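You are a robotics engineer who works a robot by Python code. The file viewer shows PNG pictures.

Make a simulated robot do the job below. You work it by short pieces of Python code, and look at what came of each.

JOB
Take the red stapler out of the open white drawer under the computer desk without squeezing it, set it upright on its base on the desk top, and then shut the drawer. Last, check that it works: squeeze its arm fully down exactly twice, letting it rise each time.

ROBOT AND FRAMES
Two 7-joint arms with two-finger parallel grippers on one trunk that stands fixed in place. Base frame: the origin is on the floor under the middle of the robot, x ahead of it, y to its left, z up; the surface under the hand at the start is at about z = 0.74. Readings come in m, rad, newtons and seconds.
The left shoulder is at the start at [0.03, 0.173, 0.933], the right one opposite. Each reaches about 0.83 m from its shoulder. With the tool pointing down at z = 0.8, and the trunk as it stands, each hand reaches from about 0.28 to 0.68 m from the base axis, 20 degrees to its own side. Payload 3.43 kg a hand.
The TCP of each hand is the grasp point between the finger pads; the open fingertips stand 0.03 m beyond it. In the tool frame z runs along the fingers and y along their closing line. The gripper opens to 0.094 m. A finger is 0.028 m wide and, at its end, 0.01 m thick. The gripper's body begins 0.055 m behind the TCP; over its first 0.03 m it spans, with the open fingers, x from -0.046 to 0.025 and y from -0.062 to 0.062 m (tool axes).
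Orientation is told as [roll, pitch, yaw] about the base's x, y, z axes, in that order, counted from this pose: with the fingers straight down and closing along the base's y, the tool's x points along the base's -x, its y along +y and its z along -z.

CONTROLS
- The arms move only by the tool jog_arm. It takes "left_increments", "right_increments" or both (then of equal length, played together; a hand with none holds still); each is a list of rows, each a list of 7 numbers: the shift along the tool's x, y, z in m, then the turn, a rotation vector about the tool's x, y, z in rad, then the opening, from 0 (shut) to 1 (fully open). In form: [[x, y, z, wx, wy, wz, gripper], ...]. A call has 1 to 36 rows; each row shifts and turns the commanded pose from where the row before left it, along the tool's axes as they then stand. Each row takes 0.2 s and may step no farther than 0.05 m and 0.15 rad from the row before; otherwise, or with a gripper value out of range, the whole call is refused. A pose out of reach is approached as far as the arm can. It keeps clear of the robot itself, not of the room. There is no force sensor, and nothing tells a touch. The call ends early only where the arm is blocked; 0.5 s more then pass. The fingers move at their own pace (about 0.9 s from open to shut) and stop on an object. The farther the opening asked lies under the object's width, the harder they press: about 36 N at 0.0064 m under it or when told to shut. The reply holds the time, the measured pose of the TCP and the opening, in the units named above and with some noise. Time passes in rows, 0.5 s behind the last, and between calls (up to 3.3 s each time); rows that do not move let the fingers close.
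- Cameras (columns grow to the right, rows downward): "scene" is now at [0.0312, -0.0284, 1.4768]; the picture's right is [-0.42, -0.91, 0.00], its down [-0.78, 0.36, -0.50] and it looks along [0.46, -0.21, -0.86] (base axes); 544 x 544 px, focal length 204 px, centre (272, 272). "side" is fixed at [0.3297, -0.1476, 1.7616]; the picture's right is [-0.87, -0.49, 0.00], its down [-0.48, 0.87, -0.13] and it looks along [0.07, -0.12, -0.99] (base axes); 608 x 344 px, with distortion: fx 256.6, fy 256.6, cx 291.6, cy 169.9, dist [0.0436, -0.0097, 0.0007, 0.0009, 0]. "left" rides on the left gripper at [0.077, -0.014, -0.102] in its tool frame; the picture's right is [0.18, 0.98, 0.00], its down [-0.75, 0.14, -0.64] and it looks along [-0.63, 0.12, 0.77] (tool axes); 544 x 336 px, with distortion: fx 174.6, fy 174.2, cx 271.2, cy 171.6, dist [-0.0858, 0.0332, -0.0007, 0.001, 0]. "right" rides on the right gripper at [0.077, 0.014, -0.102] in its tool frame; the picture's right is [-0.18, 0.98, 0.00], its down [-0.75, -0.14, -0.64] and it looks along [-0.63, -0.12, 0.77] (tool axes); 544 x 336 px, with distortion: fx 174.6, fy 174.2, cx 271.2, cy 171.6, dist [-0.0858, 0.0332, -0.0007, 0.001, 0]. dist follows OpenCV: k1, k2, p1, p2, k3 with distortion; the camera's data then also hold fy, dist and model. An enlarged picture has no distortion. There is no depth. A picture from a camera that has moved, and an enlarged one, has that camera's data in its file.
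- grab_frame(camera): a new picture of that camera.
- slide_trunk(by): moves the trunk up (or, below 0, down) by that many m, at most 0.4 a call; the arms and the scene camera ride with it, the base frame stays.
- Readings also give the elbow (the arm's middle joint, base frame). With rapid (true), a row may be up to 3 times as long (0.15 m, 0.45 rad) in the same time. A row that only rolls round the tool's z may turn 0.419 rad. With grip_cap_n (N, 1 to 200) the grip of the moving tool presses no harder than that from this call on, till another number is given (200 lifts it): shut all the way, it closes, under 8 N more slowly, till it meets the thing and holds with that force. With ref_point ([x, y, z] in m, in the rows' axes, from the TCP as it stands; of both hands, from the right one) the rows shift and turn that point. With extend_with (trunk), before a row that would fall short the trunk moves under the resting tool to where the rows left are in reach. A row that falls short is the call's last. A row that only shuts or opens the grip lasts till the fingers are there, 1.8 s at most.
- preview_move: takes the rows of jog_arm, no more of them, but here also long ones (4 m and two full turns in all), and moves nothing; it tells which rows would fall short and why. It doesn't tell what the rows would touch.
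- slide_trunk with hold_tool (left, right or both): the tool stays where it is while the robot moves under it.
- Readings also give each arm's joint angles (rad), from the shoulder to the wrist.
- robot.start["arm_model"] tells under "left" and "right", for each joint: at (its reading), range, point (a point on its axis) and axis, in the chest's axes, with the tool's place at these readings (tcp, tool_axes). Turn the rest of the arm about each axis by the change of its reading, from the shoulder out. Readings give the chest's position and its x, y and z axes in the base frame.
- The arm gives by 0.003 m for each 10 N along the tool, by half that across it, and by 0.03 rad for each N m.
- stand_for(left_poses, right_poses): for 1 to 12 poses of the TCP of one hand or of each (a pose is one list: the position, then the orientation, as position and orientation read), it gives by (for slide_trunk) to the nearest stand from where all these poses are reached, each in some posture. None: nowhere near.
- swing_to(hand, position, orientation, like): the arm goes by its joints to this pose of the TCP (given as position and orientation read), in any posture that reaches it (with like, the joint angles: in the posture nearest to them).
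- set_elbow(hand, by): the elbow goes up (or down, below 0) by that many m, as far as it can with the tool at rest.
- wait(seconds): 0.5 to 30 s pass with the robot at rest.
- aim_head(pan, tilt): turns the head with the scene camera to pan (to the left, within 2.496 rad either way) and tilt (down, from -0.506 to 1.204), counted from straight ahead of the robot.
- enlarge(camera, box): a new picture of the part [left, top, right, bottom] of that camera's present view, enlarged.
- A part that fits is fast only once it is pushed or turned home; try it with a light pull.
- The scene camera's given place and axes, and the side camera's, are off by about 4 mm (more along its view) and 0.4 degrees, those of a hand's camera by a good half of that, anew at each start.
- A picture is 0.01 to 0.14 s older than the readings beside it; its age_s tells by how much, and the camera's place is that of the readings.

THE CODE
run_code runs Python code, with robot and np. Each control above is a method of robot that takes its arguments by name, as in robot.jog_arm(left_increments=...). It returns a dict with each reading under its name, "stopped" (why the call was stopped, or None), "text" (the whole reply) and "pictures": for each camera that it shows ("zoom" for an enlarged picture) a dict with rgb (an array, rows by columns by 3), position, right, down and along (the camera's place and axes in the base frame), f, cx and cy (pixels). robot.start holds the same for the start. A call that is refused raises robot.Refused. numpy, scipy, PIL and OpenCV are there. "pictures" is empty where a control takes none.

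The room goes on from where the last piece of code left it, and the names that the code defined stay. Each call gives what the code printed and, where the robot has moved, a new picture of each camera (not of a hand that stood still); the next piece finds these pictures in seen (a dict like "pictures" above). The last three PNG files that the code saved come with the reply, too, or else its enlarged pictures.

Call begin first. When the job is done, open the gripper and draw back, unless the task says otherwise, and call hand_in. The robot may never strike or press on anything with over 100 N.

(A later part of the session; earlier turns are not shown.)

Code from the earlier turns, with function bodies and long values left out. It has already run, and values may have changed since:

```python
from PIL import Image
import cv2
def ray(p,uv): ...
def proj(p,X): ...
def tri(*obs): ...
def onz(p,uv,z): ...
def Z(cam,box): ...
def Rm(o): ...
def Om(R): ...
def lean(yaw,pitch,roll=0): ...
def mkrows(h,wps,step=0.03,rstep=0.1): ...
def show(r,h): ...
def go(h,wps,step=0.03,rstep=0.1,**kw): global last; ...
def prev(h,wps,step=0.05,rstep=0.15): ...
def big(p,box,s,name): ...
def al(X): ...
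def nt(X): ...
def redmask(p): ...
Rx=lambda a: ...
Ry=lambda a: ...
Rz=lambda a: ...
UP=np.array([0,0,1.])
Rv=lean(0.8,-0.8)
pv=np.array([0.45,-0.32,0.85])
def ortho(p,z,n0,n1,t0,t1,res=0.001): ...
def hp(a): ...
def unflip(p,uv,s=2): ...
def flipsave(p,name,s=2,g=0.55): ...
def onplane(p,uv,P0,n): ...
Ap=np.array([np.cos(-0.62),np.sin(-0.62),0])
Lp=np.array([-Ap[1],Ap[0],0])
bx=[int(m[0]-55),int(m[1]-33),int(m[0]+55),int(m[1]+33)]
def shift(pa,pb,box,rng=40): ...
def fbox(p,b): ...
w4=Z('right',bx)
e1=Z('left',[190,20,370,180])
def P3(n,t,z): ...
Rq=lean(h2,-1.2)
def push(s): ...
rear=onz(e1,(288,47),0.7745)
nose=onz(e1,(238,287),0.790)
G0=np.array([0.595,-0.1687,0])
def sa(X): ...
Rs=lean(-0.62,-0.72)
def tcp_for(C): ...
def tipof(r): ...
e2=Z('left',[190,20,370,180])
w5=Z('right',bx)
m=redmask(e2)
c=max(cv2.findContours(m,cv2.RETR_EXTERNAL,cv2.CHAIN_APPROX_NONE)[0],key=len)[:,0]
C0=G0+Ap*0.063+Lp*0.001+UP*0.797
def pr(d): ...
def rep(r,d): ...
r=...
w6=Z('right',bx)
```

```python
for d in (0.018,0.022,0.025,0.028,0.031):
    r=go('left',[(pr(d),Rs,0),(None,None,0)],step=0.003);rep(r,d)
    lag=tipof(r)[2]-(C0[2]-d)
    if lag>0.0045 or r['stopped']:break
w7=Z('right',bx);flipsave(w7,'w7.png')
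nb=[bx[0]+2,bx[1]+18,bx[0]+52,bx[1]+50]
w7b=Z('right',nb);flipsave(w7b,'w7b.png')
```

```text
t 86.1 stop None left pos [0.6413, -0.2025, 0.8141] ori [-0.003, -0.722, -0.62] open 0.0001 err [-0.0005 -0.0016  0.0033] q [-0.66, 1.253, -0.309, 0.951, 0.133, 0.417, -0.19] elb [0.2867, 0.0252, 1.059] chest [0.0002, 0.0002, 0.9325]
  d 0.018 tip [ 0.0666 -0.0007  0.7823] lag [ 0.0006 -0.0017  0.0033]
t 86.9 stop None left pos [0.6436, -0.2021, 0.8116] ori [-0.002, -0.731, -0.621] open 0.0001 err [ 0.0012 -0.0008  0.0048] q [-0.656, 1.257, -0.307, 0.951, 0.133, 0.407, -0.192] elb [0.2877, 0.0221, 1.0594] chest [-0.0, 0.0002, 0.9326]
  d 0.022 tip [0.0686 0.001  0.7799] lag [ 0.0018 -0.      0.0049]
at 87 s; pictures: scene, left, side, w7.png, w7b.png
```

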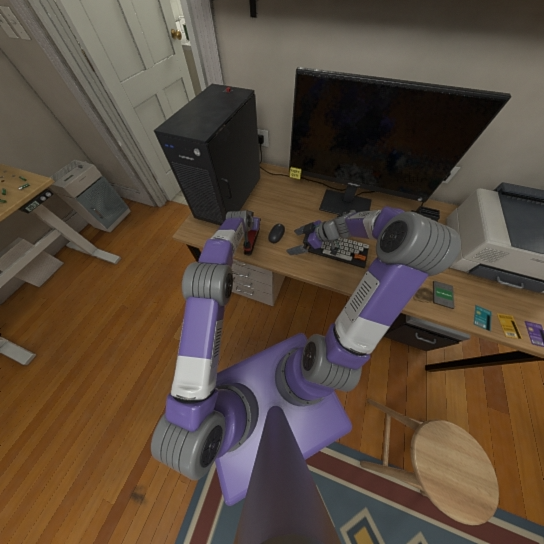

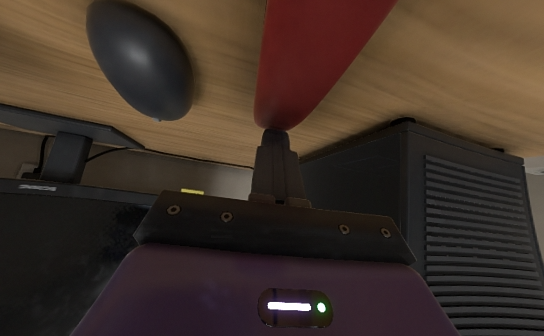

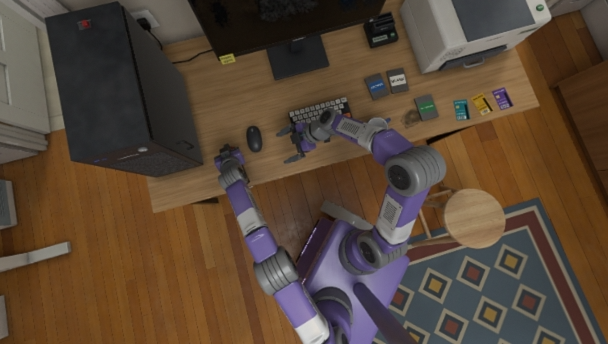

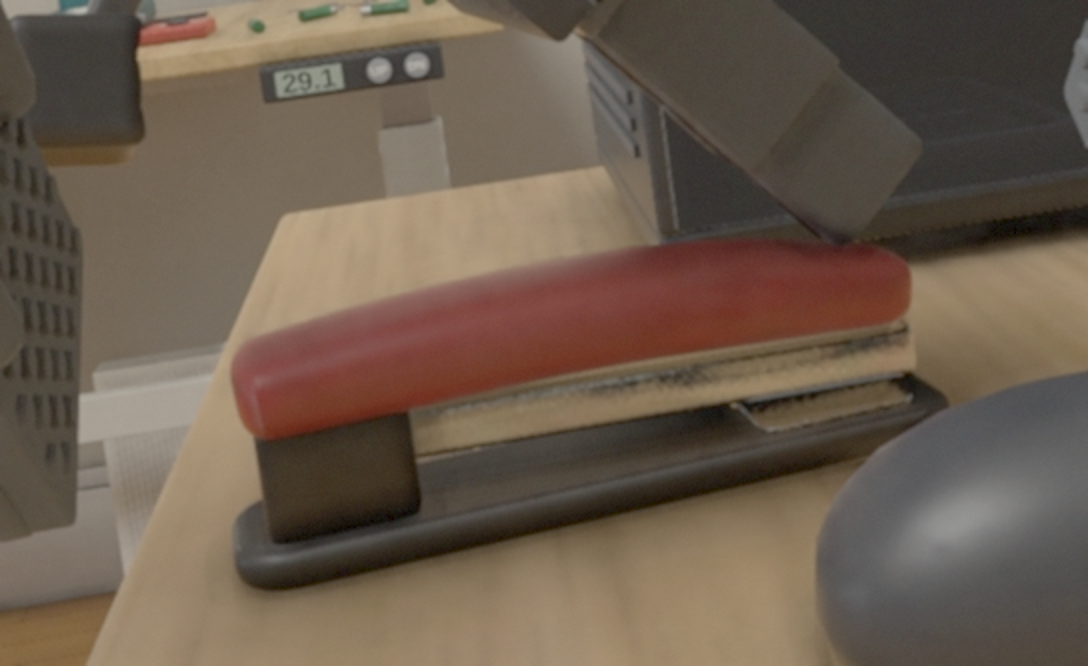

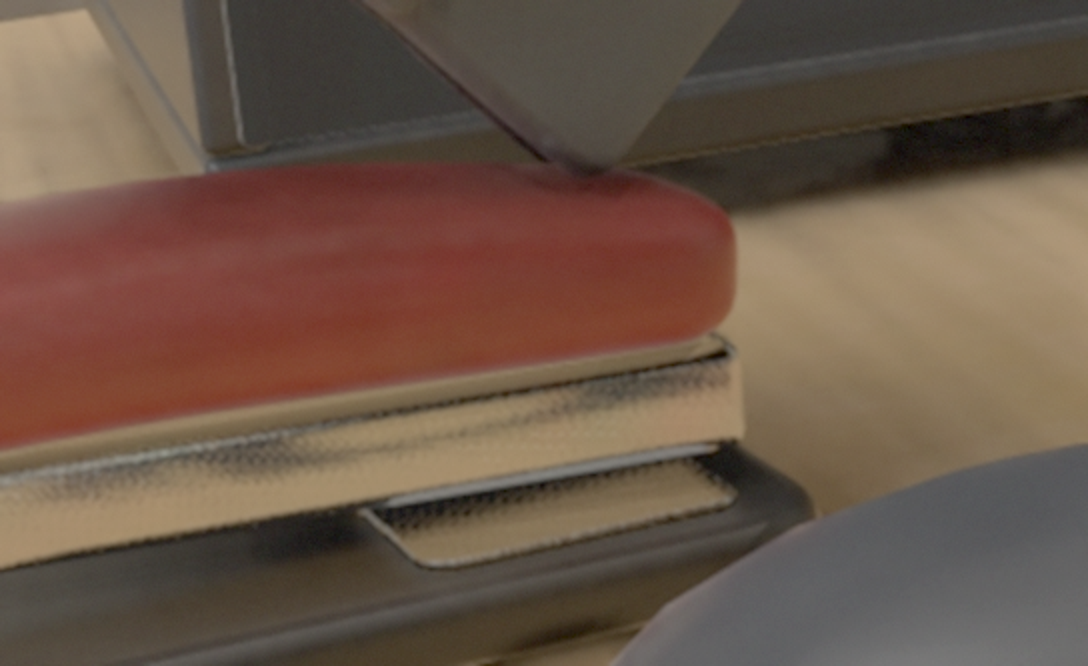

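```python
def pr(d):
    fwd=0.17*np.clip(d,0,0.018)
    return tcp_for(C0-UP*d+Ap*fwd)
zs=[]
for d in (0.025,0.028,0.031,0.034):
    r=go('left',[(pr(d),Rs,0),(None,None,0)],step=0.0031);rep(r,d)
    lag=tipof(r)[2]-(C0[2]-d);zs.append(tipof(r)[2])
    if lag>0.010 or r['stopped']:break
w8=Z('right',bx);flipsave(w8,'w8.png')
w8b=Z('right',nb);flipsave(w8b,'w8b.png')
```

```text
t 87.3 stop None left pos [0.6436, -0.2018, 0.8114] ori [0.001, -0.736, -0.62] open 0.0001 err [ 0.0018 -0.0009  0.0076] q [-0.654, 1.255, -0.304, 0.958, 0.133, 0.394, -0.195] elb [0.2876, 0.0221, 1.0604] chest [-0.0008, -0.0009, 0.932]
  d 0.025 tip [0.0686 0.0013 0.7798] lag [0.0025 0.0003 0.0078]
t 87.8 stop None left pos [0.644, -0.2022, 0.8111] ori [0.0, -0.742, -0.618] open 0.0001 err [ 0.0022 -0.0013  0.0103] q [-0.656, 1.255, -0.304, 0.962, 0.133, 0.386, -0.194] elb [0.2862, 0.0206, 1.0601] chest [-0.001, -0.0008, 0.932]
  d 0.028 tip [0.0693 0.0012 0.7795] lag [0.0032 0.0002 0.0105]
at 88 s; pictures: scene, side, w8.png, w8b.png
```

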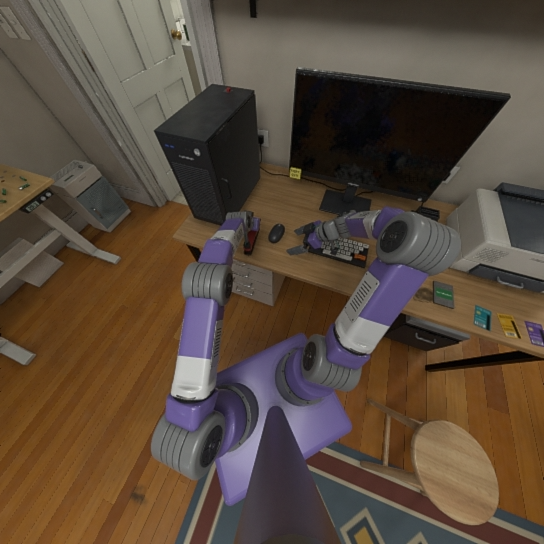

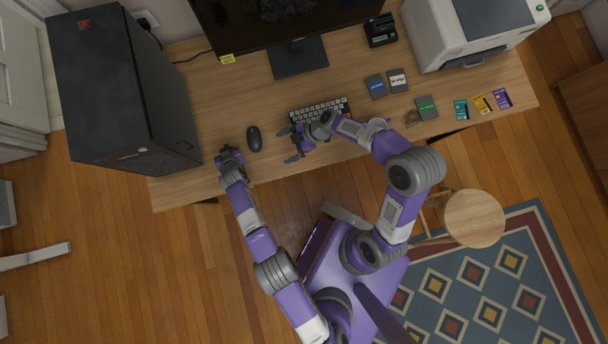

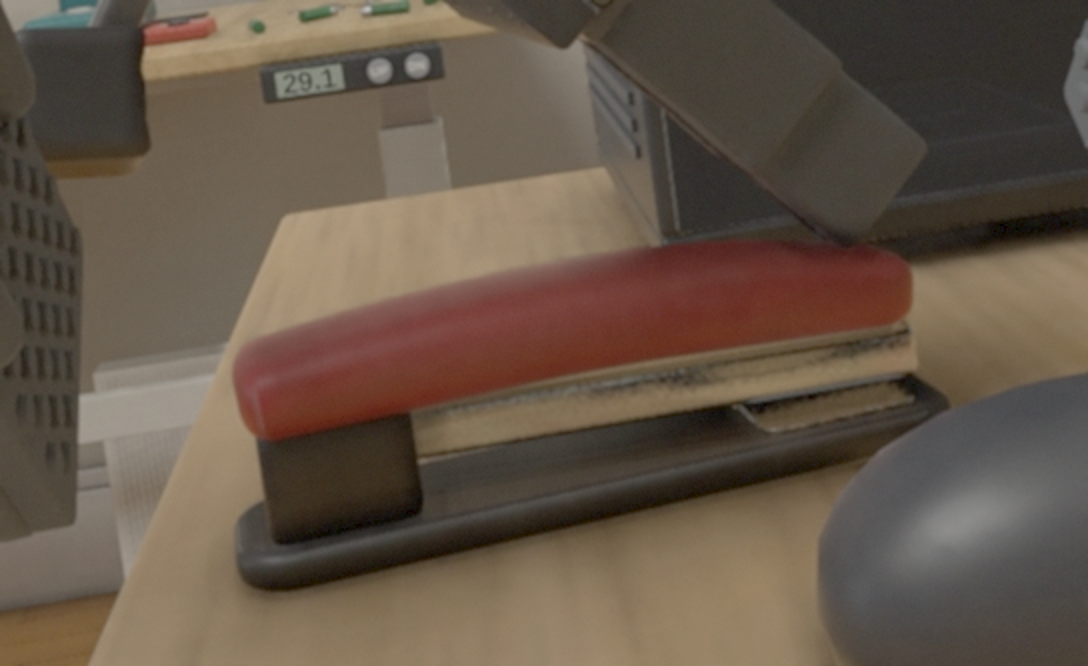

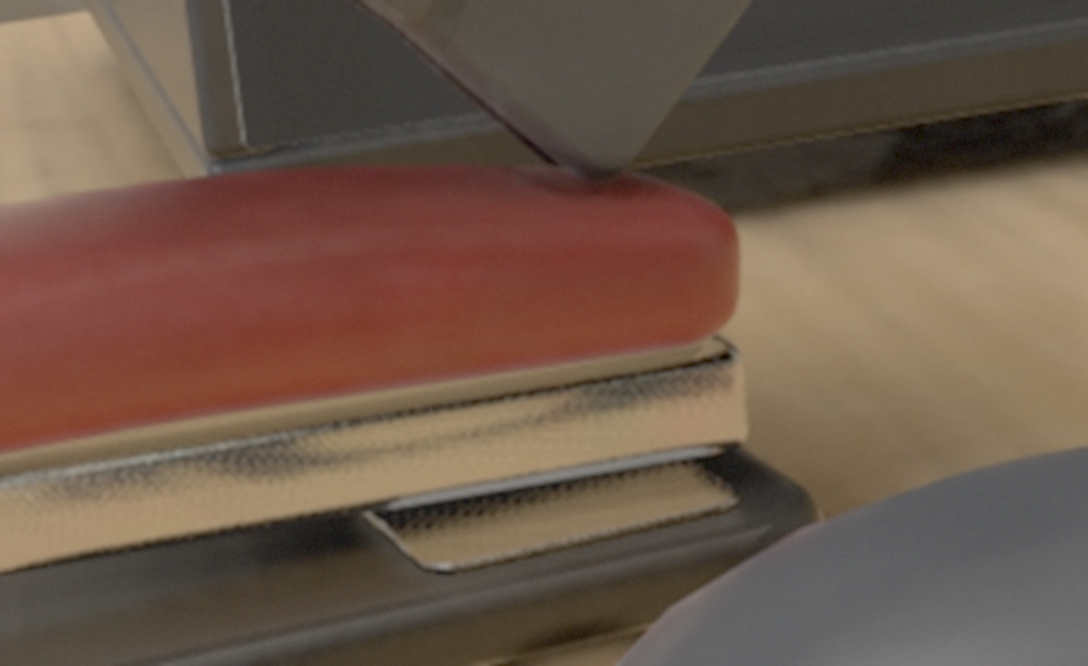

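```python
print('mag nose bottom',sa(onplane(w8,unflip(w8,(917,372)),G0-Lp*0.011,Lp)),'anvil',sa(onplane(w8,unflip(w8,(912,398)),G0-Lp*0.012,Lp)))
Rv2=lean(0.4,-1.1)
camT=P3(0.43,0.01,0.782)
pv2=camT-Rv2@[0.077,0.014,-0.102];print(nt(pv2))
pr_=prev('right',[(pv2+UP*0.04,Rv2,1.0),(pv2,Rv2,1.0)])
if 'every row is in reach' in pr_['text']:
    r=go('right',[(pv2+UP*0.04,Rv2,1.0),(pv2,Rv2,1.0)],step=0.012,rstep=0.06)
    r=robot.wait(seconds=0.5);rep(r,0.028)
    rf=robot.grab_frame(camera='right')['pictures']['right'];m=proj(rf,G0+Ap*0.055+UP*0.762)[0];print(m)
    nb2=[int(m[0]-25),int(m[1]-16),int(m[0]+25),int(m[1]+16)]
    w9=Z('right',nb2);flipsave(w9,'w9.png')
```

```text
mag nose bottom [ 0.075  -0.011   0.7502] anvil [ 0.0727 -0.012   0.7453]
[0.4872 0.1228 0.8044]
5 every row is in reach
t 90.8 stop None right pos [0.4229, -0.2696, 0.8055] ori [0.011, -1.099, 0.392] open 0.0939 err [-0.002  -0.0011  0.0011] q [0.068, 0.424, -0.642, 2.429, 2.025, 1.002, -2.998] elb [0.1881, -0.3011, 1.1835] chest [-0.0009, -0.0009, 0.9324]
  d 0.028 tip [0.0695 0.0019 0.7785] lag [0.0035 0.0009 0.0095]
[266.3877 123.4629]
at 91 s; pictures: scene, right, side, w9.png
```

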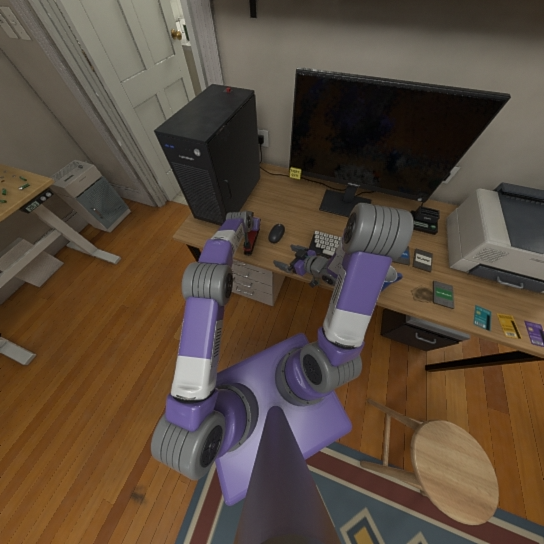

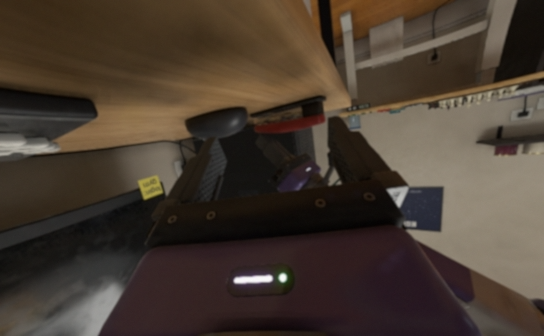

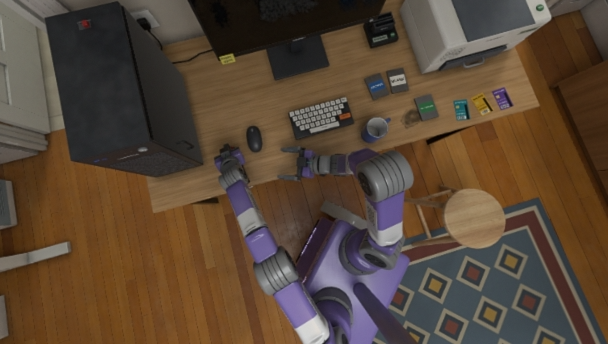

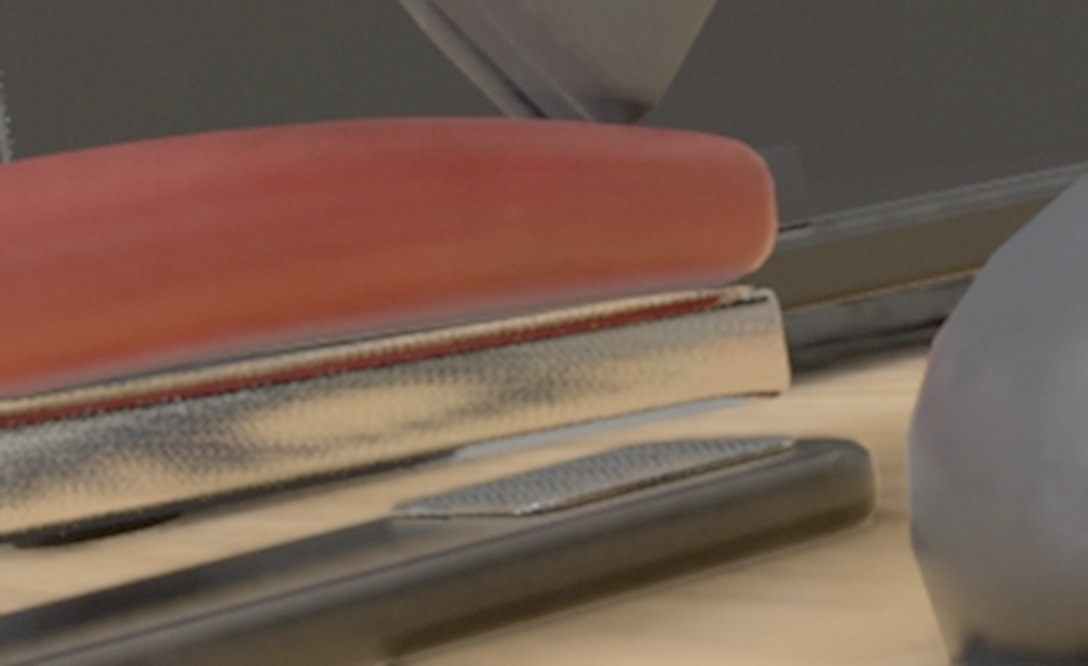

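```python
def pr(d):
    fwd=0.17*np.clip(d,0,0.018)+0.33*max(0,d-0.028)
    return tcp_for(C0-UP*d+Ap*fwd)
B9={'arm':fbox(w9,(640,130,800,290)),'mag':fbox(w9,(640,280,810,410)),'base':fbox(w9,(740,425,890,540))}
for d in (0.0295,0.031,0.0325):
    r=go('left',[(pr(d),Rs,0),(None,None,0)],step=0.0031);rep(r,d)
    w=Z('right',nb2);print({k:shift(w9,w,b) for k,b in B9.items()})
    if r['stopped']:break
flipsave(w,'w10.png')
```

```text
t 91.8 stop None left pos [0.6443, -0.2019, 0.8115] ori [-0.002, -0.743, -0.621] open 0.0001 err [ 0.0021 -0.0007  0.0122] q [-0.653, 1.26, -0.302, 0.956, 0.133, 0.384, -0.195] elb [0.29, 0.0249, 1.0604] chest [-0.001, -0.0008, 0.9324]
  d 0.0295 tip [0.0694 0.0016 0.7799] lag [0.0028 0.0006 0.0124]
{'arm': (-0.3, -0.8, 0.98), 'mag': (-0.4, -0.8, 0.99), 'base': (-0.4, -0.7, 0.99)}
t 92.5 stop None left pos [0.6455, -0.203, 0.8107] ori [-0.002, -0.747, -0.618] open 0.0001 err [ 0.0029 -0.0015  0.0129] q [-0.651, 1.265, -0.302, 0.948, 0.133, 0.386, -0.195] elb [0.2906, 0.0271, 1.0561] chest [-0.0011, -0.0008, 0.9324]
  d 0.031 tip [0.0711 0.0014 0.7792] lag [0.0041 0.0004 0.0132]
{'arm': (-0.2, -0.7, 0.98), 'mag': (-0.1, -0.7, 0.99), 'base': (-0.2, -0.7, 0.99)}
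t 93.0 stop None left pos [0.647, -0.2036, 0.8101] ori [0.002, -0.75, -0.62] open 0.0001 err [ 0.004  -0.0018  0.0138] q [-0.649, 1.267, -0.3, 0.946, 0.133, 0.38, -0.197] elb [0.2923, 0.0218, 1.0582] chest [-0.0012, -0.0008, 0.9325]
  d 0.0325 tip [0.0728 0.0019 0.7786] lag [0.0053 0.0009 0.0141]
{'arm': (-0.9, -1.3, 0.98), 'mag': (-0.9, -1.4, 0.99), 'base': (-1.0, -1.3, 0.99)}
at 93 s; pictures: scene, side, w10.png
```

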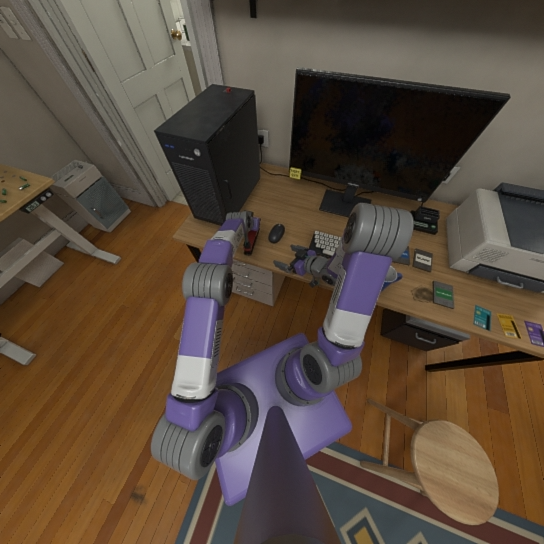

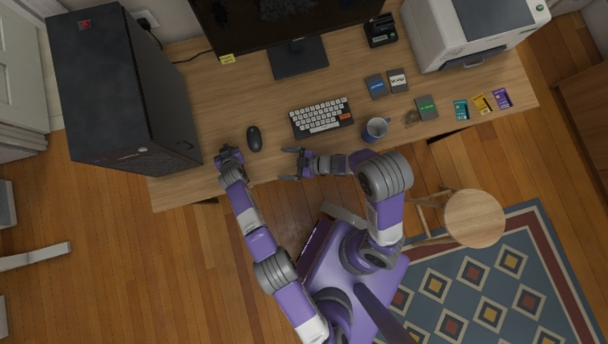

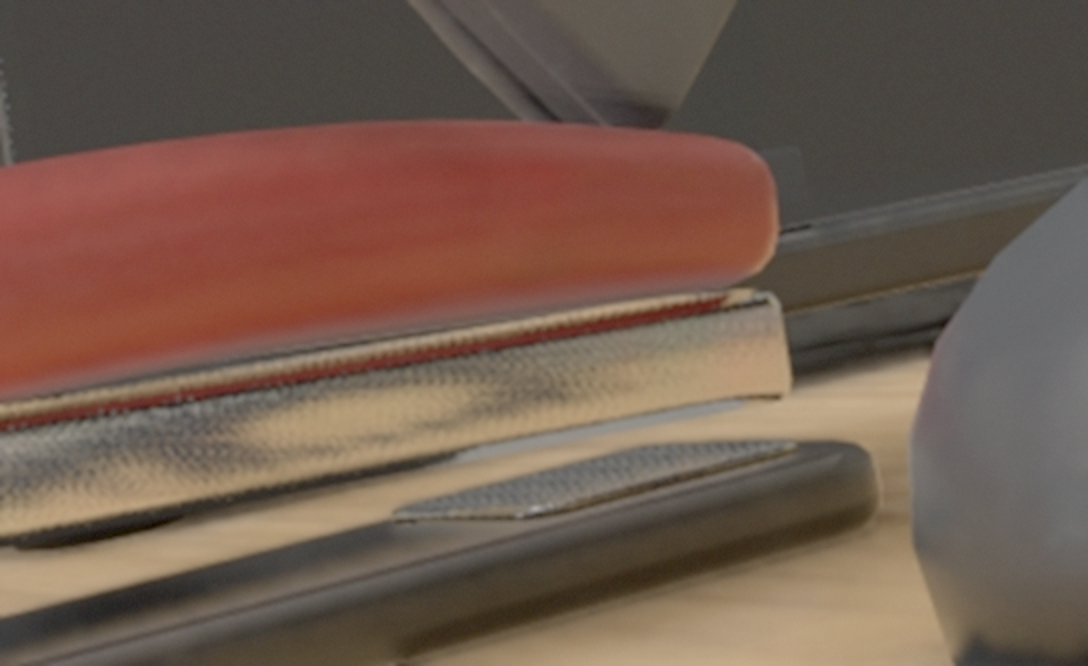

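```python
r=go('left',[(pr(0.028),Rs,0),(pr(0.018),Rs,0),(pr(0.0),Rs,0),(pr(-0.02),Rs,0)],step=0.004);rep(r,-0.02)
r=robot.wait(seconds=1.0)
rf=robot.grab_frame(camera='right')['pictures']['right'];m=proj(rf,G0+Ap*0.005+UP*0.775)[0]
bx2=[int(m[0]-55),int(m[1]-33),int(m[0]+55),int(m[1]+33)]
w11=Z('right',bx2);flipsave(w11,'w11.png')
w11b=Z('right',nb2);print({k:shift(w9,w11b,b) for k,b in B9.items()})
```

```text
t 96.3 stop None left pos [0.6395, -0.2002, 0.8492] ori [-0.004, -0.718, -0.619] open 0.0001 err [ 0.0002 -0.0011  0.0004] q [-0.679, 1.197, -0.318, 0.948, 0.12, 0.485, -0.176] elb [0.2795, 0.0291, 1.0788] chest [0.0008, -0.0009, 0.9324]
  d -0.02 tip [0.0637 0.0001 0.8174] lag [ 0.0007 -0.0009  0.0004]
{'arm': (18.9, 36.4, 0.5), 'mag': (-40.0, -15.7, 0.46), 'base': (2.1, 3.0, 0.99)}
at 97 s; pictures: scene, left, side, w11.png
```

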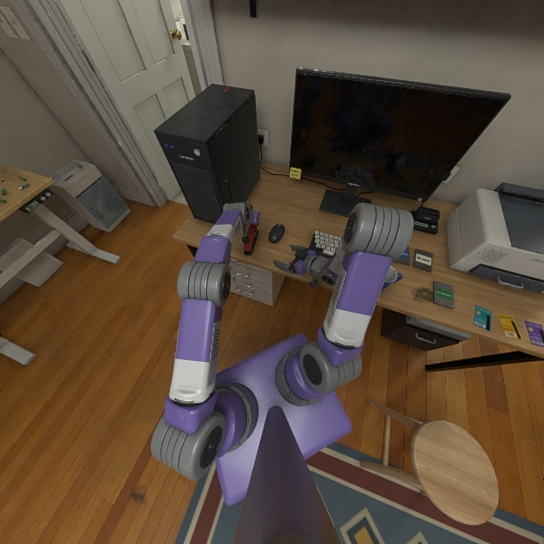

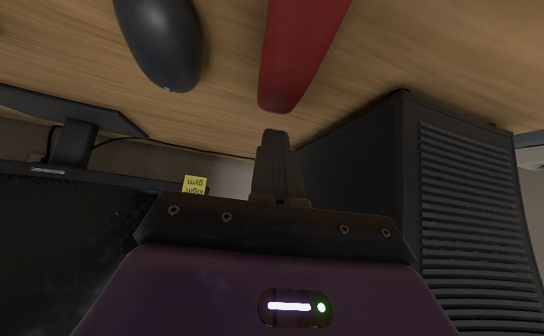

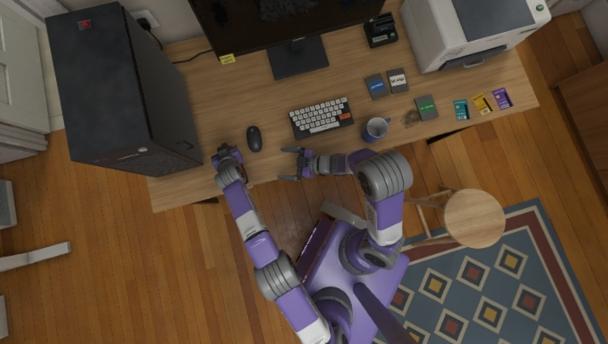

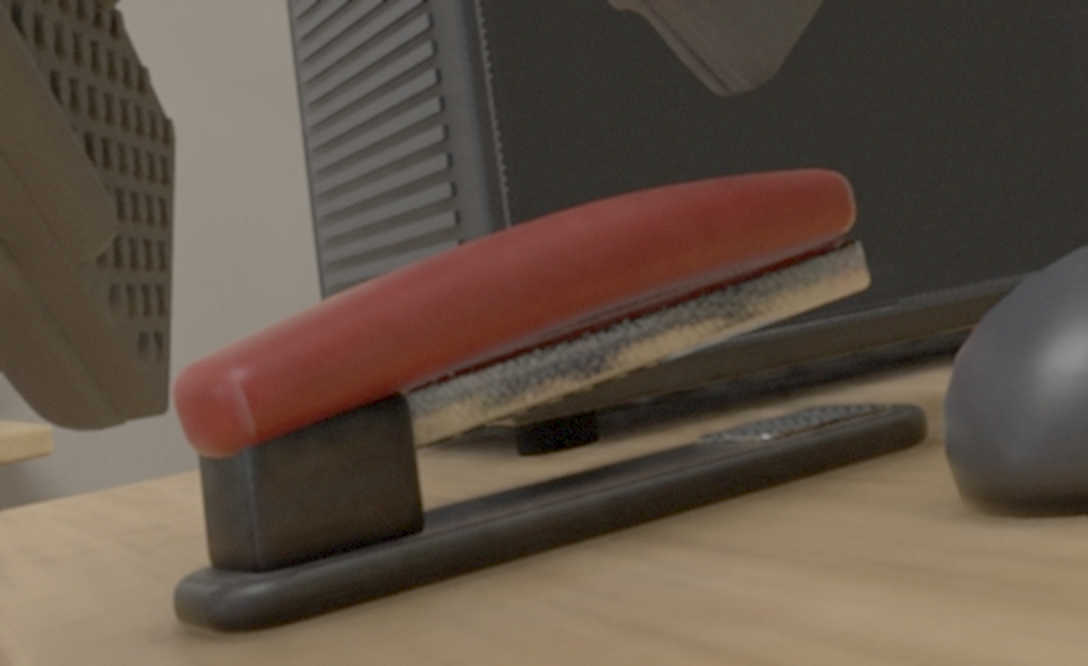

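```python
print('rest: mag nose bottom',sa(onplane(w11,unflip(w11,(871,288)),G0-Lp*0.011,Lp)),'anvil',sa(onplane(w11,unflip(w11,(885,408)),G0-Lp*0.012,Lp)))
C0=G0+Ap*0.060+Lp*0.0015+UP*0.797
def pr(d):
    fwd=0.15*np.clip(d,0,0.018)-0.3*max(0,d-0.020)
    return tcp_for(C0-UP*d+Ap*fwd)
r=go('left',[(pr(-0.008),Rs,0),(pr(0.018),Rs,0),(pr(0.024),Rs,0),(None,None,0)],step=0.003);rep(r,0.024)
w=Z('right',nb2);print({k:shift(w9,w,b) for k,b in B9.items()})
for d in (0.028,0.031,0.0335):
    r=go('left',[(pr(d),Rs,0),(None,None,0)],step=0.0022);rep(r,d)
    w=Z('right',nb2);print({k:shift(w9,w,b) for k,b in B9.items()})
    if r['stopped']:break
flipsave(w,'w12.png')
```

```text
rest: mag nose bottom [ 0.0762 -0.011   0.7695] anvil [ 0.0732 -0.012   0.7461]
t 101.0 stop None left pos [0.6406, -0.1979, 0.8112] ori [0.001, -0.736, -0.62] open 0.0001 err [ 0.0022 -0.0001  0.0064] q [-0.653, 1.236, -0.297, 0.995, 0.12, 0.375, -0.194] elb [0.2892, 0.0278, 1.0652] chest [-0.0011, 0.0003, 0.9316]
  d 0.024 tip [0.0638 0.0028 0.7796] lag [0.0023 0.0013 0.0066]
{'arm': (0.7, 1.0, 0.98), 'mag': (0.6, 0.9, 0.99), 'base': (0.4, 1.1, 1.0)}
t 101.7 stop None left pos [0.6398, -0.1981, 0.8123] ori [0.001, -0.745, -0.621] open 0.0001 err [ 0.0024 -0.001   0.0115] q [-0.654, 1.23, -0.295, 1.011, 0.12, 0.356, -0.194] elb [0.2849, 0.0291, 1.0685] chest [-0.0014, 0.0005, 0.9317]
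  d 0.028 tip [0.0636 0.0021 0.7808] lag [0.0033 0.0006 0.0118]
{'arm': (-0.4, -1.0, 0.98), 'mag': (-0.4, -1.0, 0.99), 'base': (-0.6, -0.9, 1.0)}
t 102.4 stop None left pos [0.6406, -0.1981, 0.8117] ori [0.001, -0.754, -0.623] open 0.0001 err [ 0.0039 -0.0015  0.0139] q [-0.656, 1.227, -0.293, 1.023, 0.12, 0.34, -0.195] elb [0.2865, 0.0296, 1.0684] chest [-0.0012, 0.0009, 0.9328]
  d 0.031 tip [0.0645 0.0026 0.7802] lag [0.0051 0.0011 0.0142]
{'arm': (-1.2, -1.8, 0.98), 'mag': (-1.2, -1.8, 0.99), 'base': (-1.3, -1.9, 0.99)}
t 103.1 stop None left pos [0.639, -0.1967, 0.8127] ori [0.0, -0.757, -0.619] open 0.0001 err [ 0.0029 -0.0005  0.0174] q [-0.651, 1.225, -0.288, 1.028, 0.12, 0.333, -0.201] elb [0.2864, 0.029, 1.0684] chest [-0.0013, 0.0009, 0.9328]
  d 0.0335 tip [0.0625 0.0028 0.7813] lag [0.0039 0.0013 0.0178]
{'arm': (-1.2, -2.3, 0.97), 'mag': (-1.3, -2.4, 0.99), 'base': (-1.4, -2.4, 0.99)}
at 103 s; pictures: scene, left, side, w12.png
```

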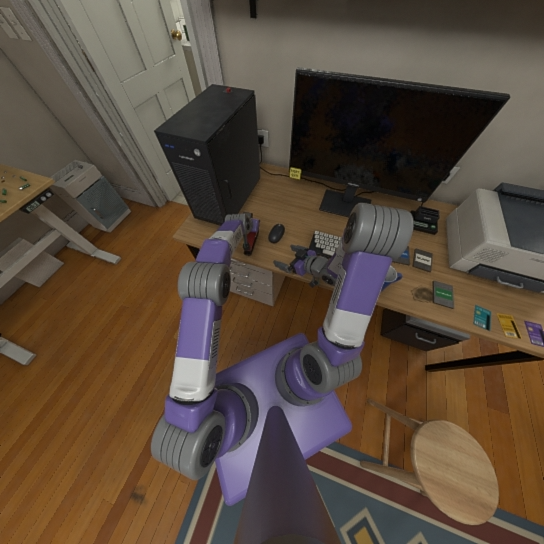

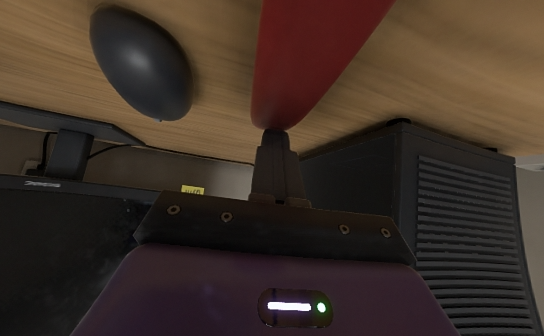

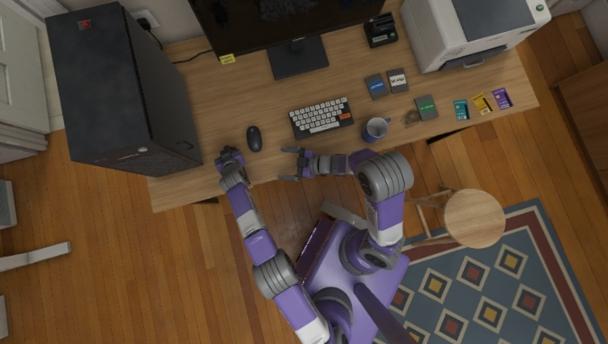

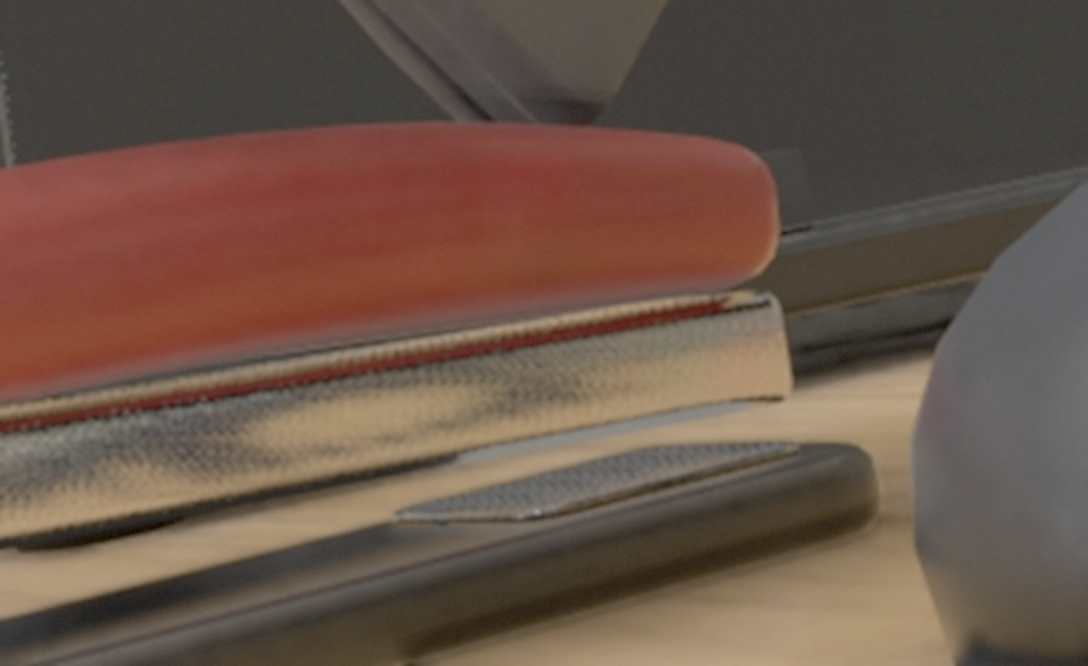

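```python
r=go('left',[(pr(0.02),Rs,0),(pr(0.0),Rs,0),(pr(-0.025),Rs,0)],step=0.004);rep(r,-0.025)
r=robot.wait(seconds=1.0)
w13=Z('right',bx2)
B11={'nose':fbox(w11,(760,160,880,300)),'base':fbox(w11,(780,395,935,460)),'rear':fbox(w11,(170,480,430,640))}
print({k:shift(w11,w13,b) for k,b in B11.items()})
r=go('left',[(pr(-0.08),Rs,0),(P3(0.30,0.42,0.93),lean(-0.5,-0.4),1.0)],step=0.025,rstep=0.06)
r=go('right',[(pv2+UP*0.05,Rv2,1.0),(pv,Rv,1.0)],step=0.012,rstep=0.06)
r=robot.wait(seconds=0.7)
w14=Z('right',bx);flipsave(w14,'w14.png')
B4={'nose':fbox(w4,(760,145,900,245)),'base':fbox(w4,(720,360,930,440)),'rear':fbox(w4,(230,450,430,590))}
print({k:shift(w4,w14,b) for k,b in B4.items()})
```

```text
t 106.8 stop None left pos [0.6372, -0.198, 0.8548] ori [-0.002, -0.719, -0.621] open 0.0001 err [ 0.    -0.001  0.001] q [-0.682, 1.178, -0.312, 0.965, 0.108, 0.485, -0.168] elb [0.2798, 0.028, 1.0859] chest [0.0005, -0.0002, 0.9332]
  d -0.025 tip [0.0606 0.0006 0.823 ] lag [ 0.0006 -0.0009  0.001 ]
{'nose': (0.1, 0.0, 1.0), 'base': (-0.0, -0.0, 1.0), 'rear': (0.7, -0.2, 1.0)}
t 111.3 stop None left pos [0.5119, 0.0706, 0.9306] ori [-0.003, -0.4, -0.5] open 0.0941 err [ 0.001  -0.0015  0.0006] q [-0.675, 0.445, -0.499, 1.735, -0.019, 0.705, -0.298] elb [0.172, 0.1821, 1.2275] chest [-0.0001, 0.0003, 0.934]
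t 114.5 stop None right pos [0.4489, -0.3215, 0.8482] ori [0.009, -0.799, 0.79] open 0.0939 err [-0.0011 -0.0015 -0.0018] q [0.002, 0.375, -0.728, 1.937, 1.042, 0.934, -2.218] elb [0.1699, -0.2926, 1.1973] chest [-0.0001, 0.0005, 0.934]
{'nose': (0.8, 1.1, 0.92), 'base': (-0.1, 0.8, 0.96), 'rear': (0.1, -0.3, 0.99)}
at 115 s; pictures: scene, right, left, side, w14.png
```

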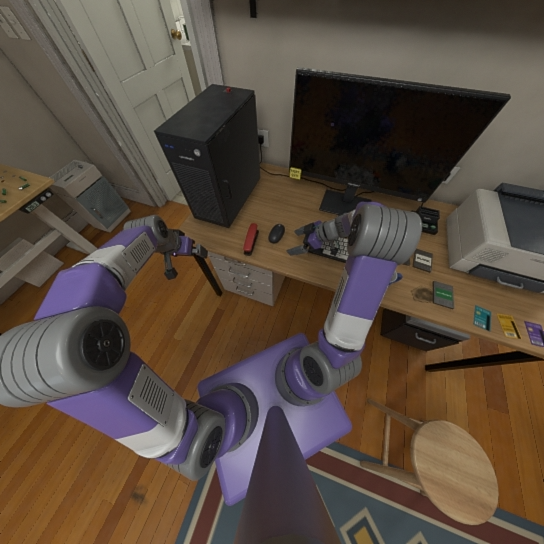

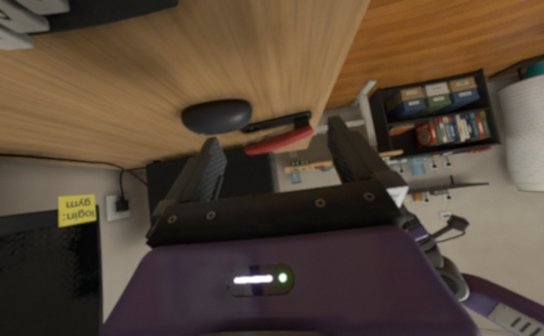

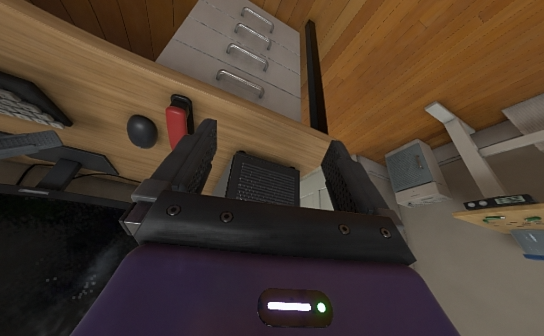

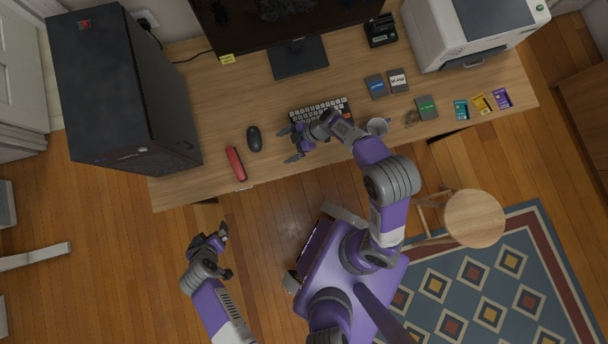

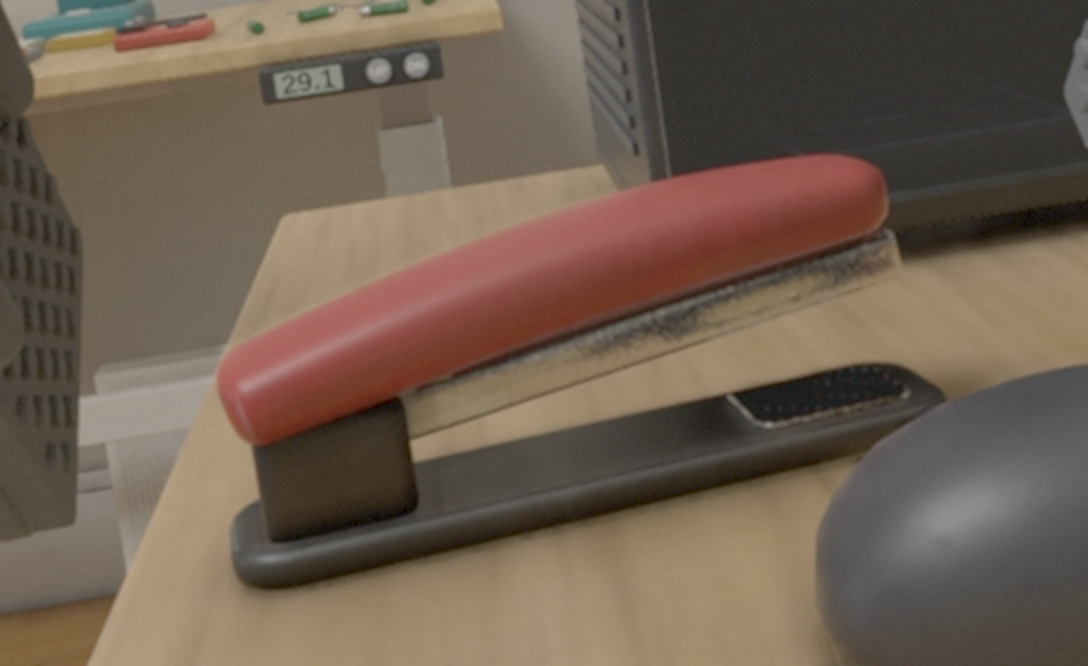

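```python
r=go('right',[([0.42,-0.32,0.95],lean(0.5,-0.5),1.0),([0.40,-0.30,1.03],lean(0.1,-0.1),1.0)],step=0.02,rstep=0.08)
r=robot.wait(seconds=1.0)
fz=Z('scene',[190,205,310,325])
fs=Z('side',[210,70,450,206])
```

```text
t 118.5 stop None right pos [0.3998, -0.2991, 1.0309] ori [0.001, -0.099, 0.102] open 0.0939 err [-0.0002  0.0009  0.0009] q [-0.604, 0.058, -0.688, 1.623, -0.3, 1.353, -0.154] elb [0.078, -0.2756, 1.2389] chest [-0.0004, 0.0004, 0.934]
at 119 s; pictures: scene, right, side, 256_zoom.png, 257_zoom.png
```

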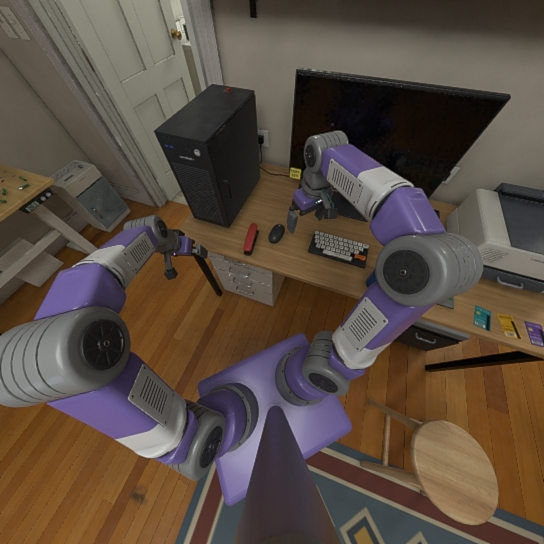

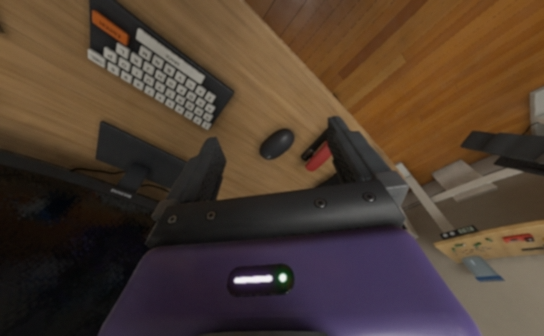

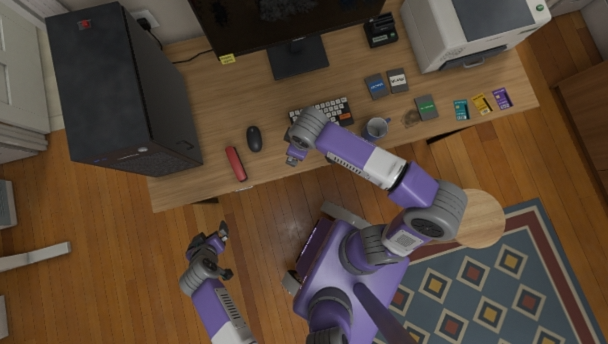

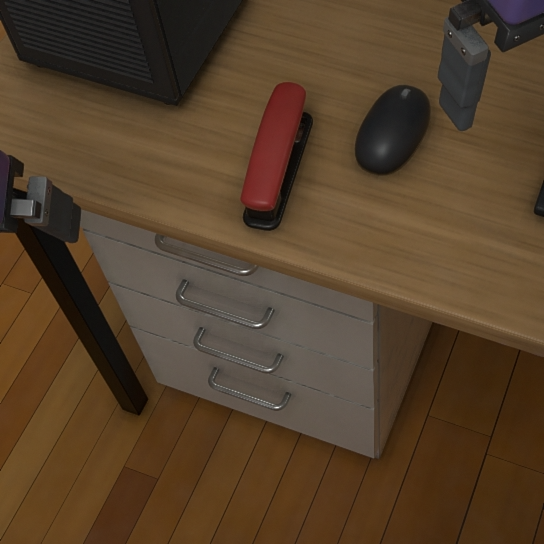

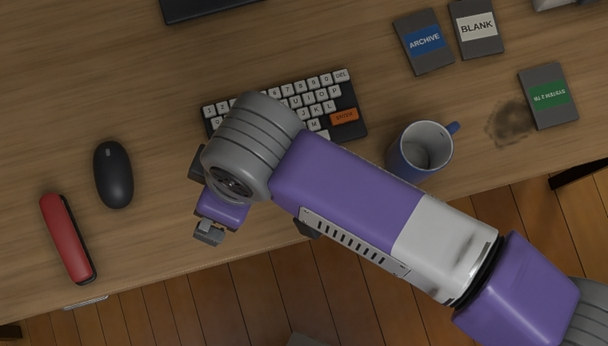

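Request:
hand_in()

```text
Handed in.
```

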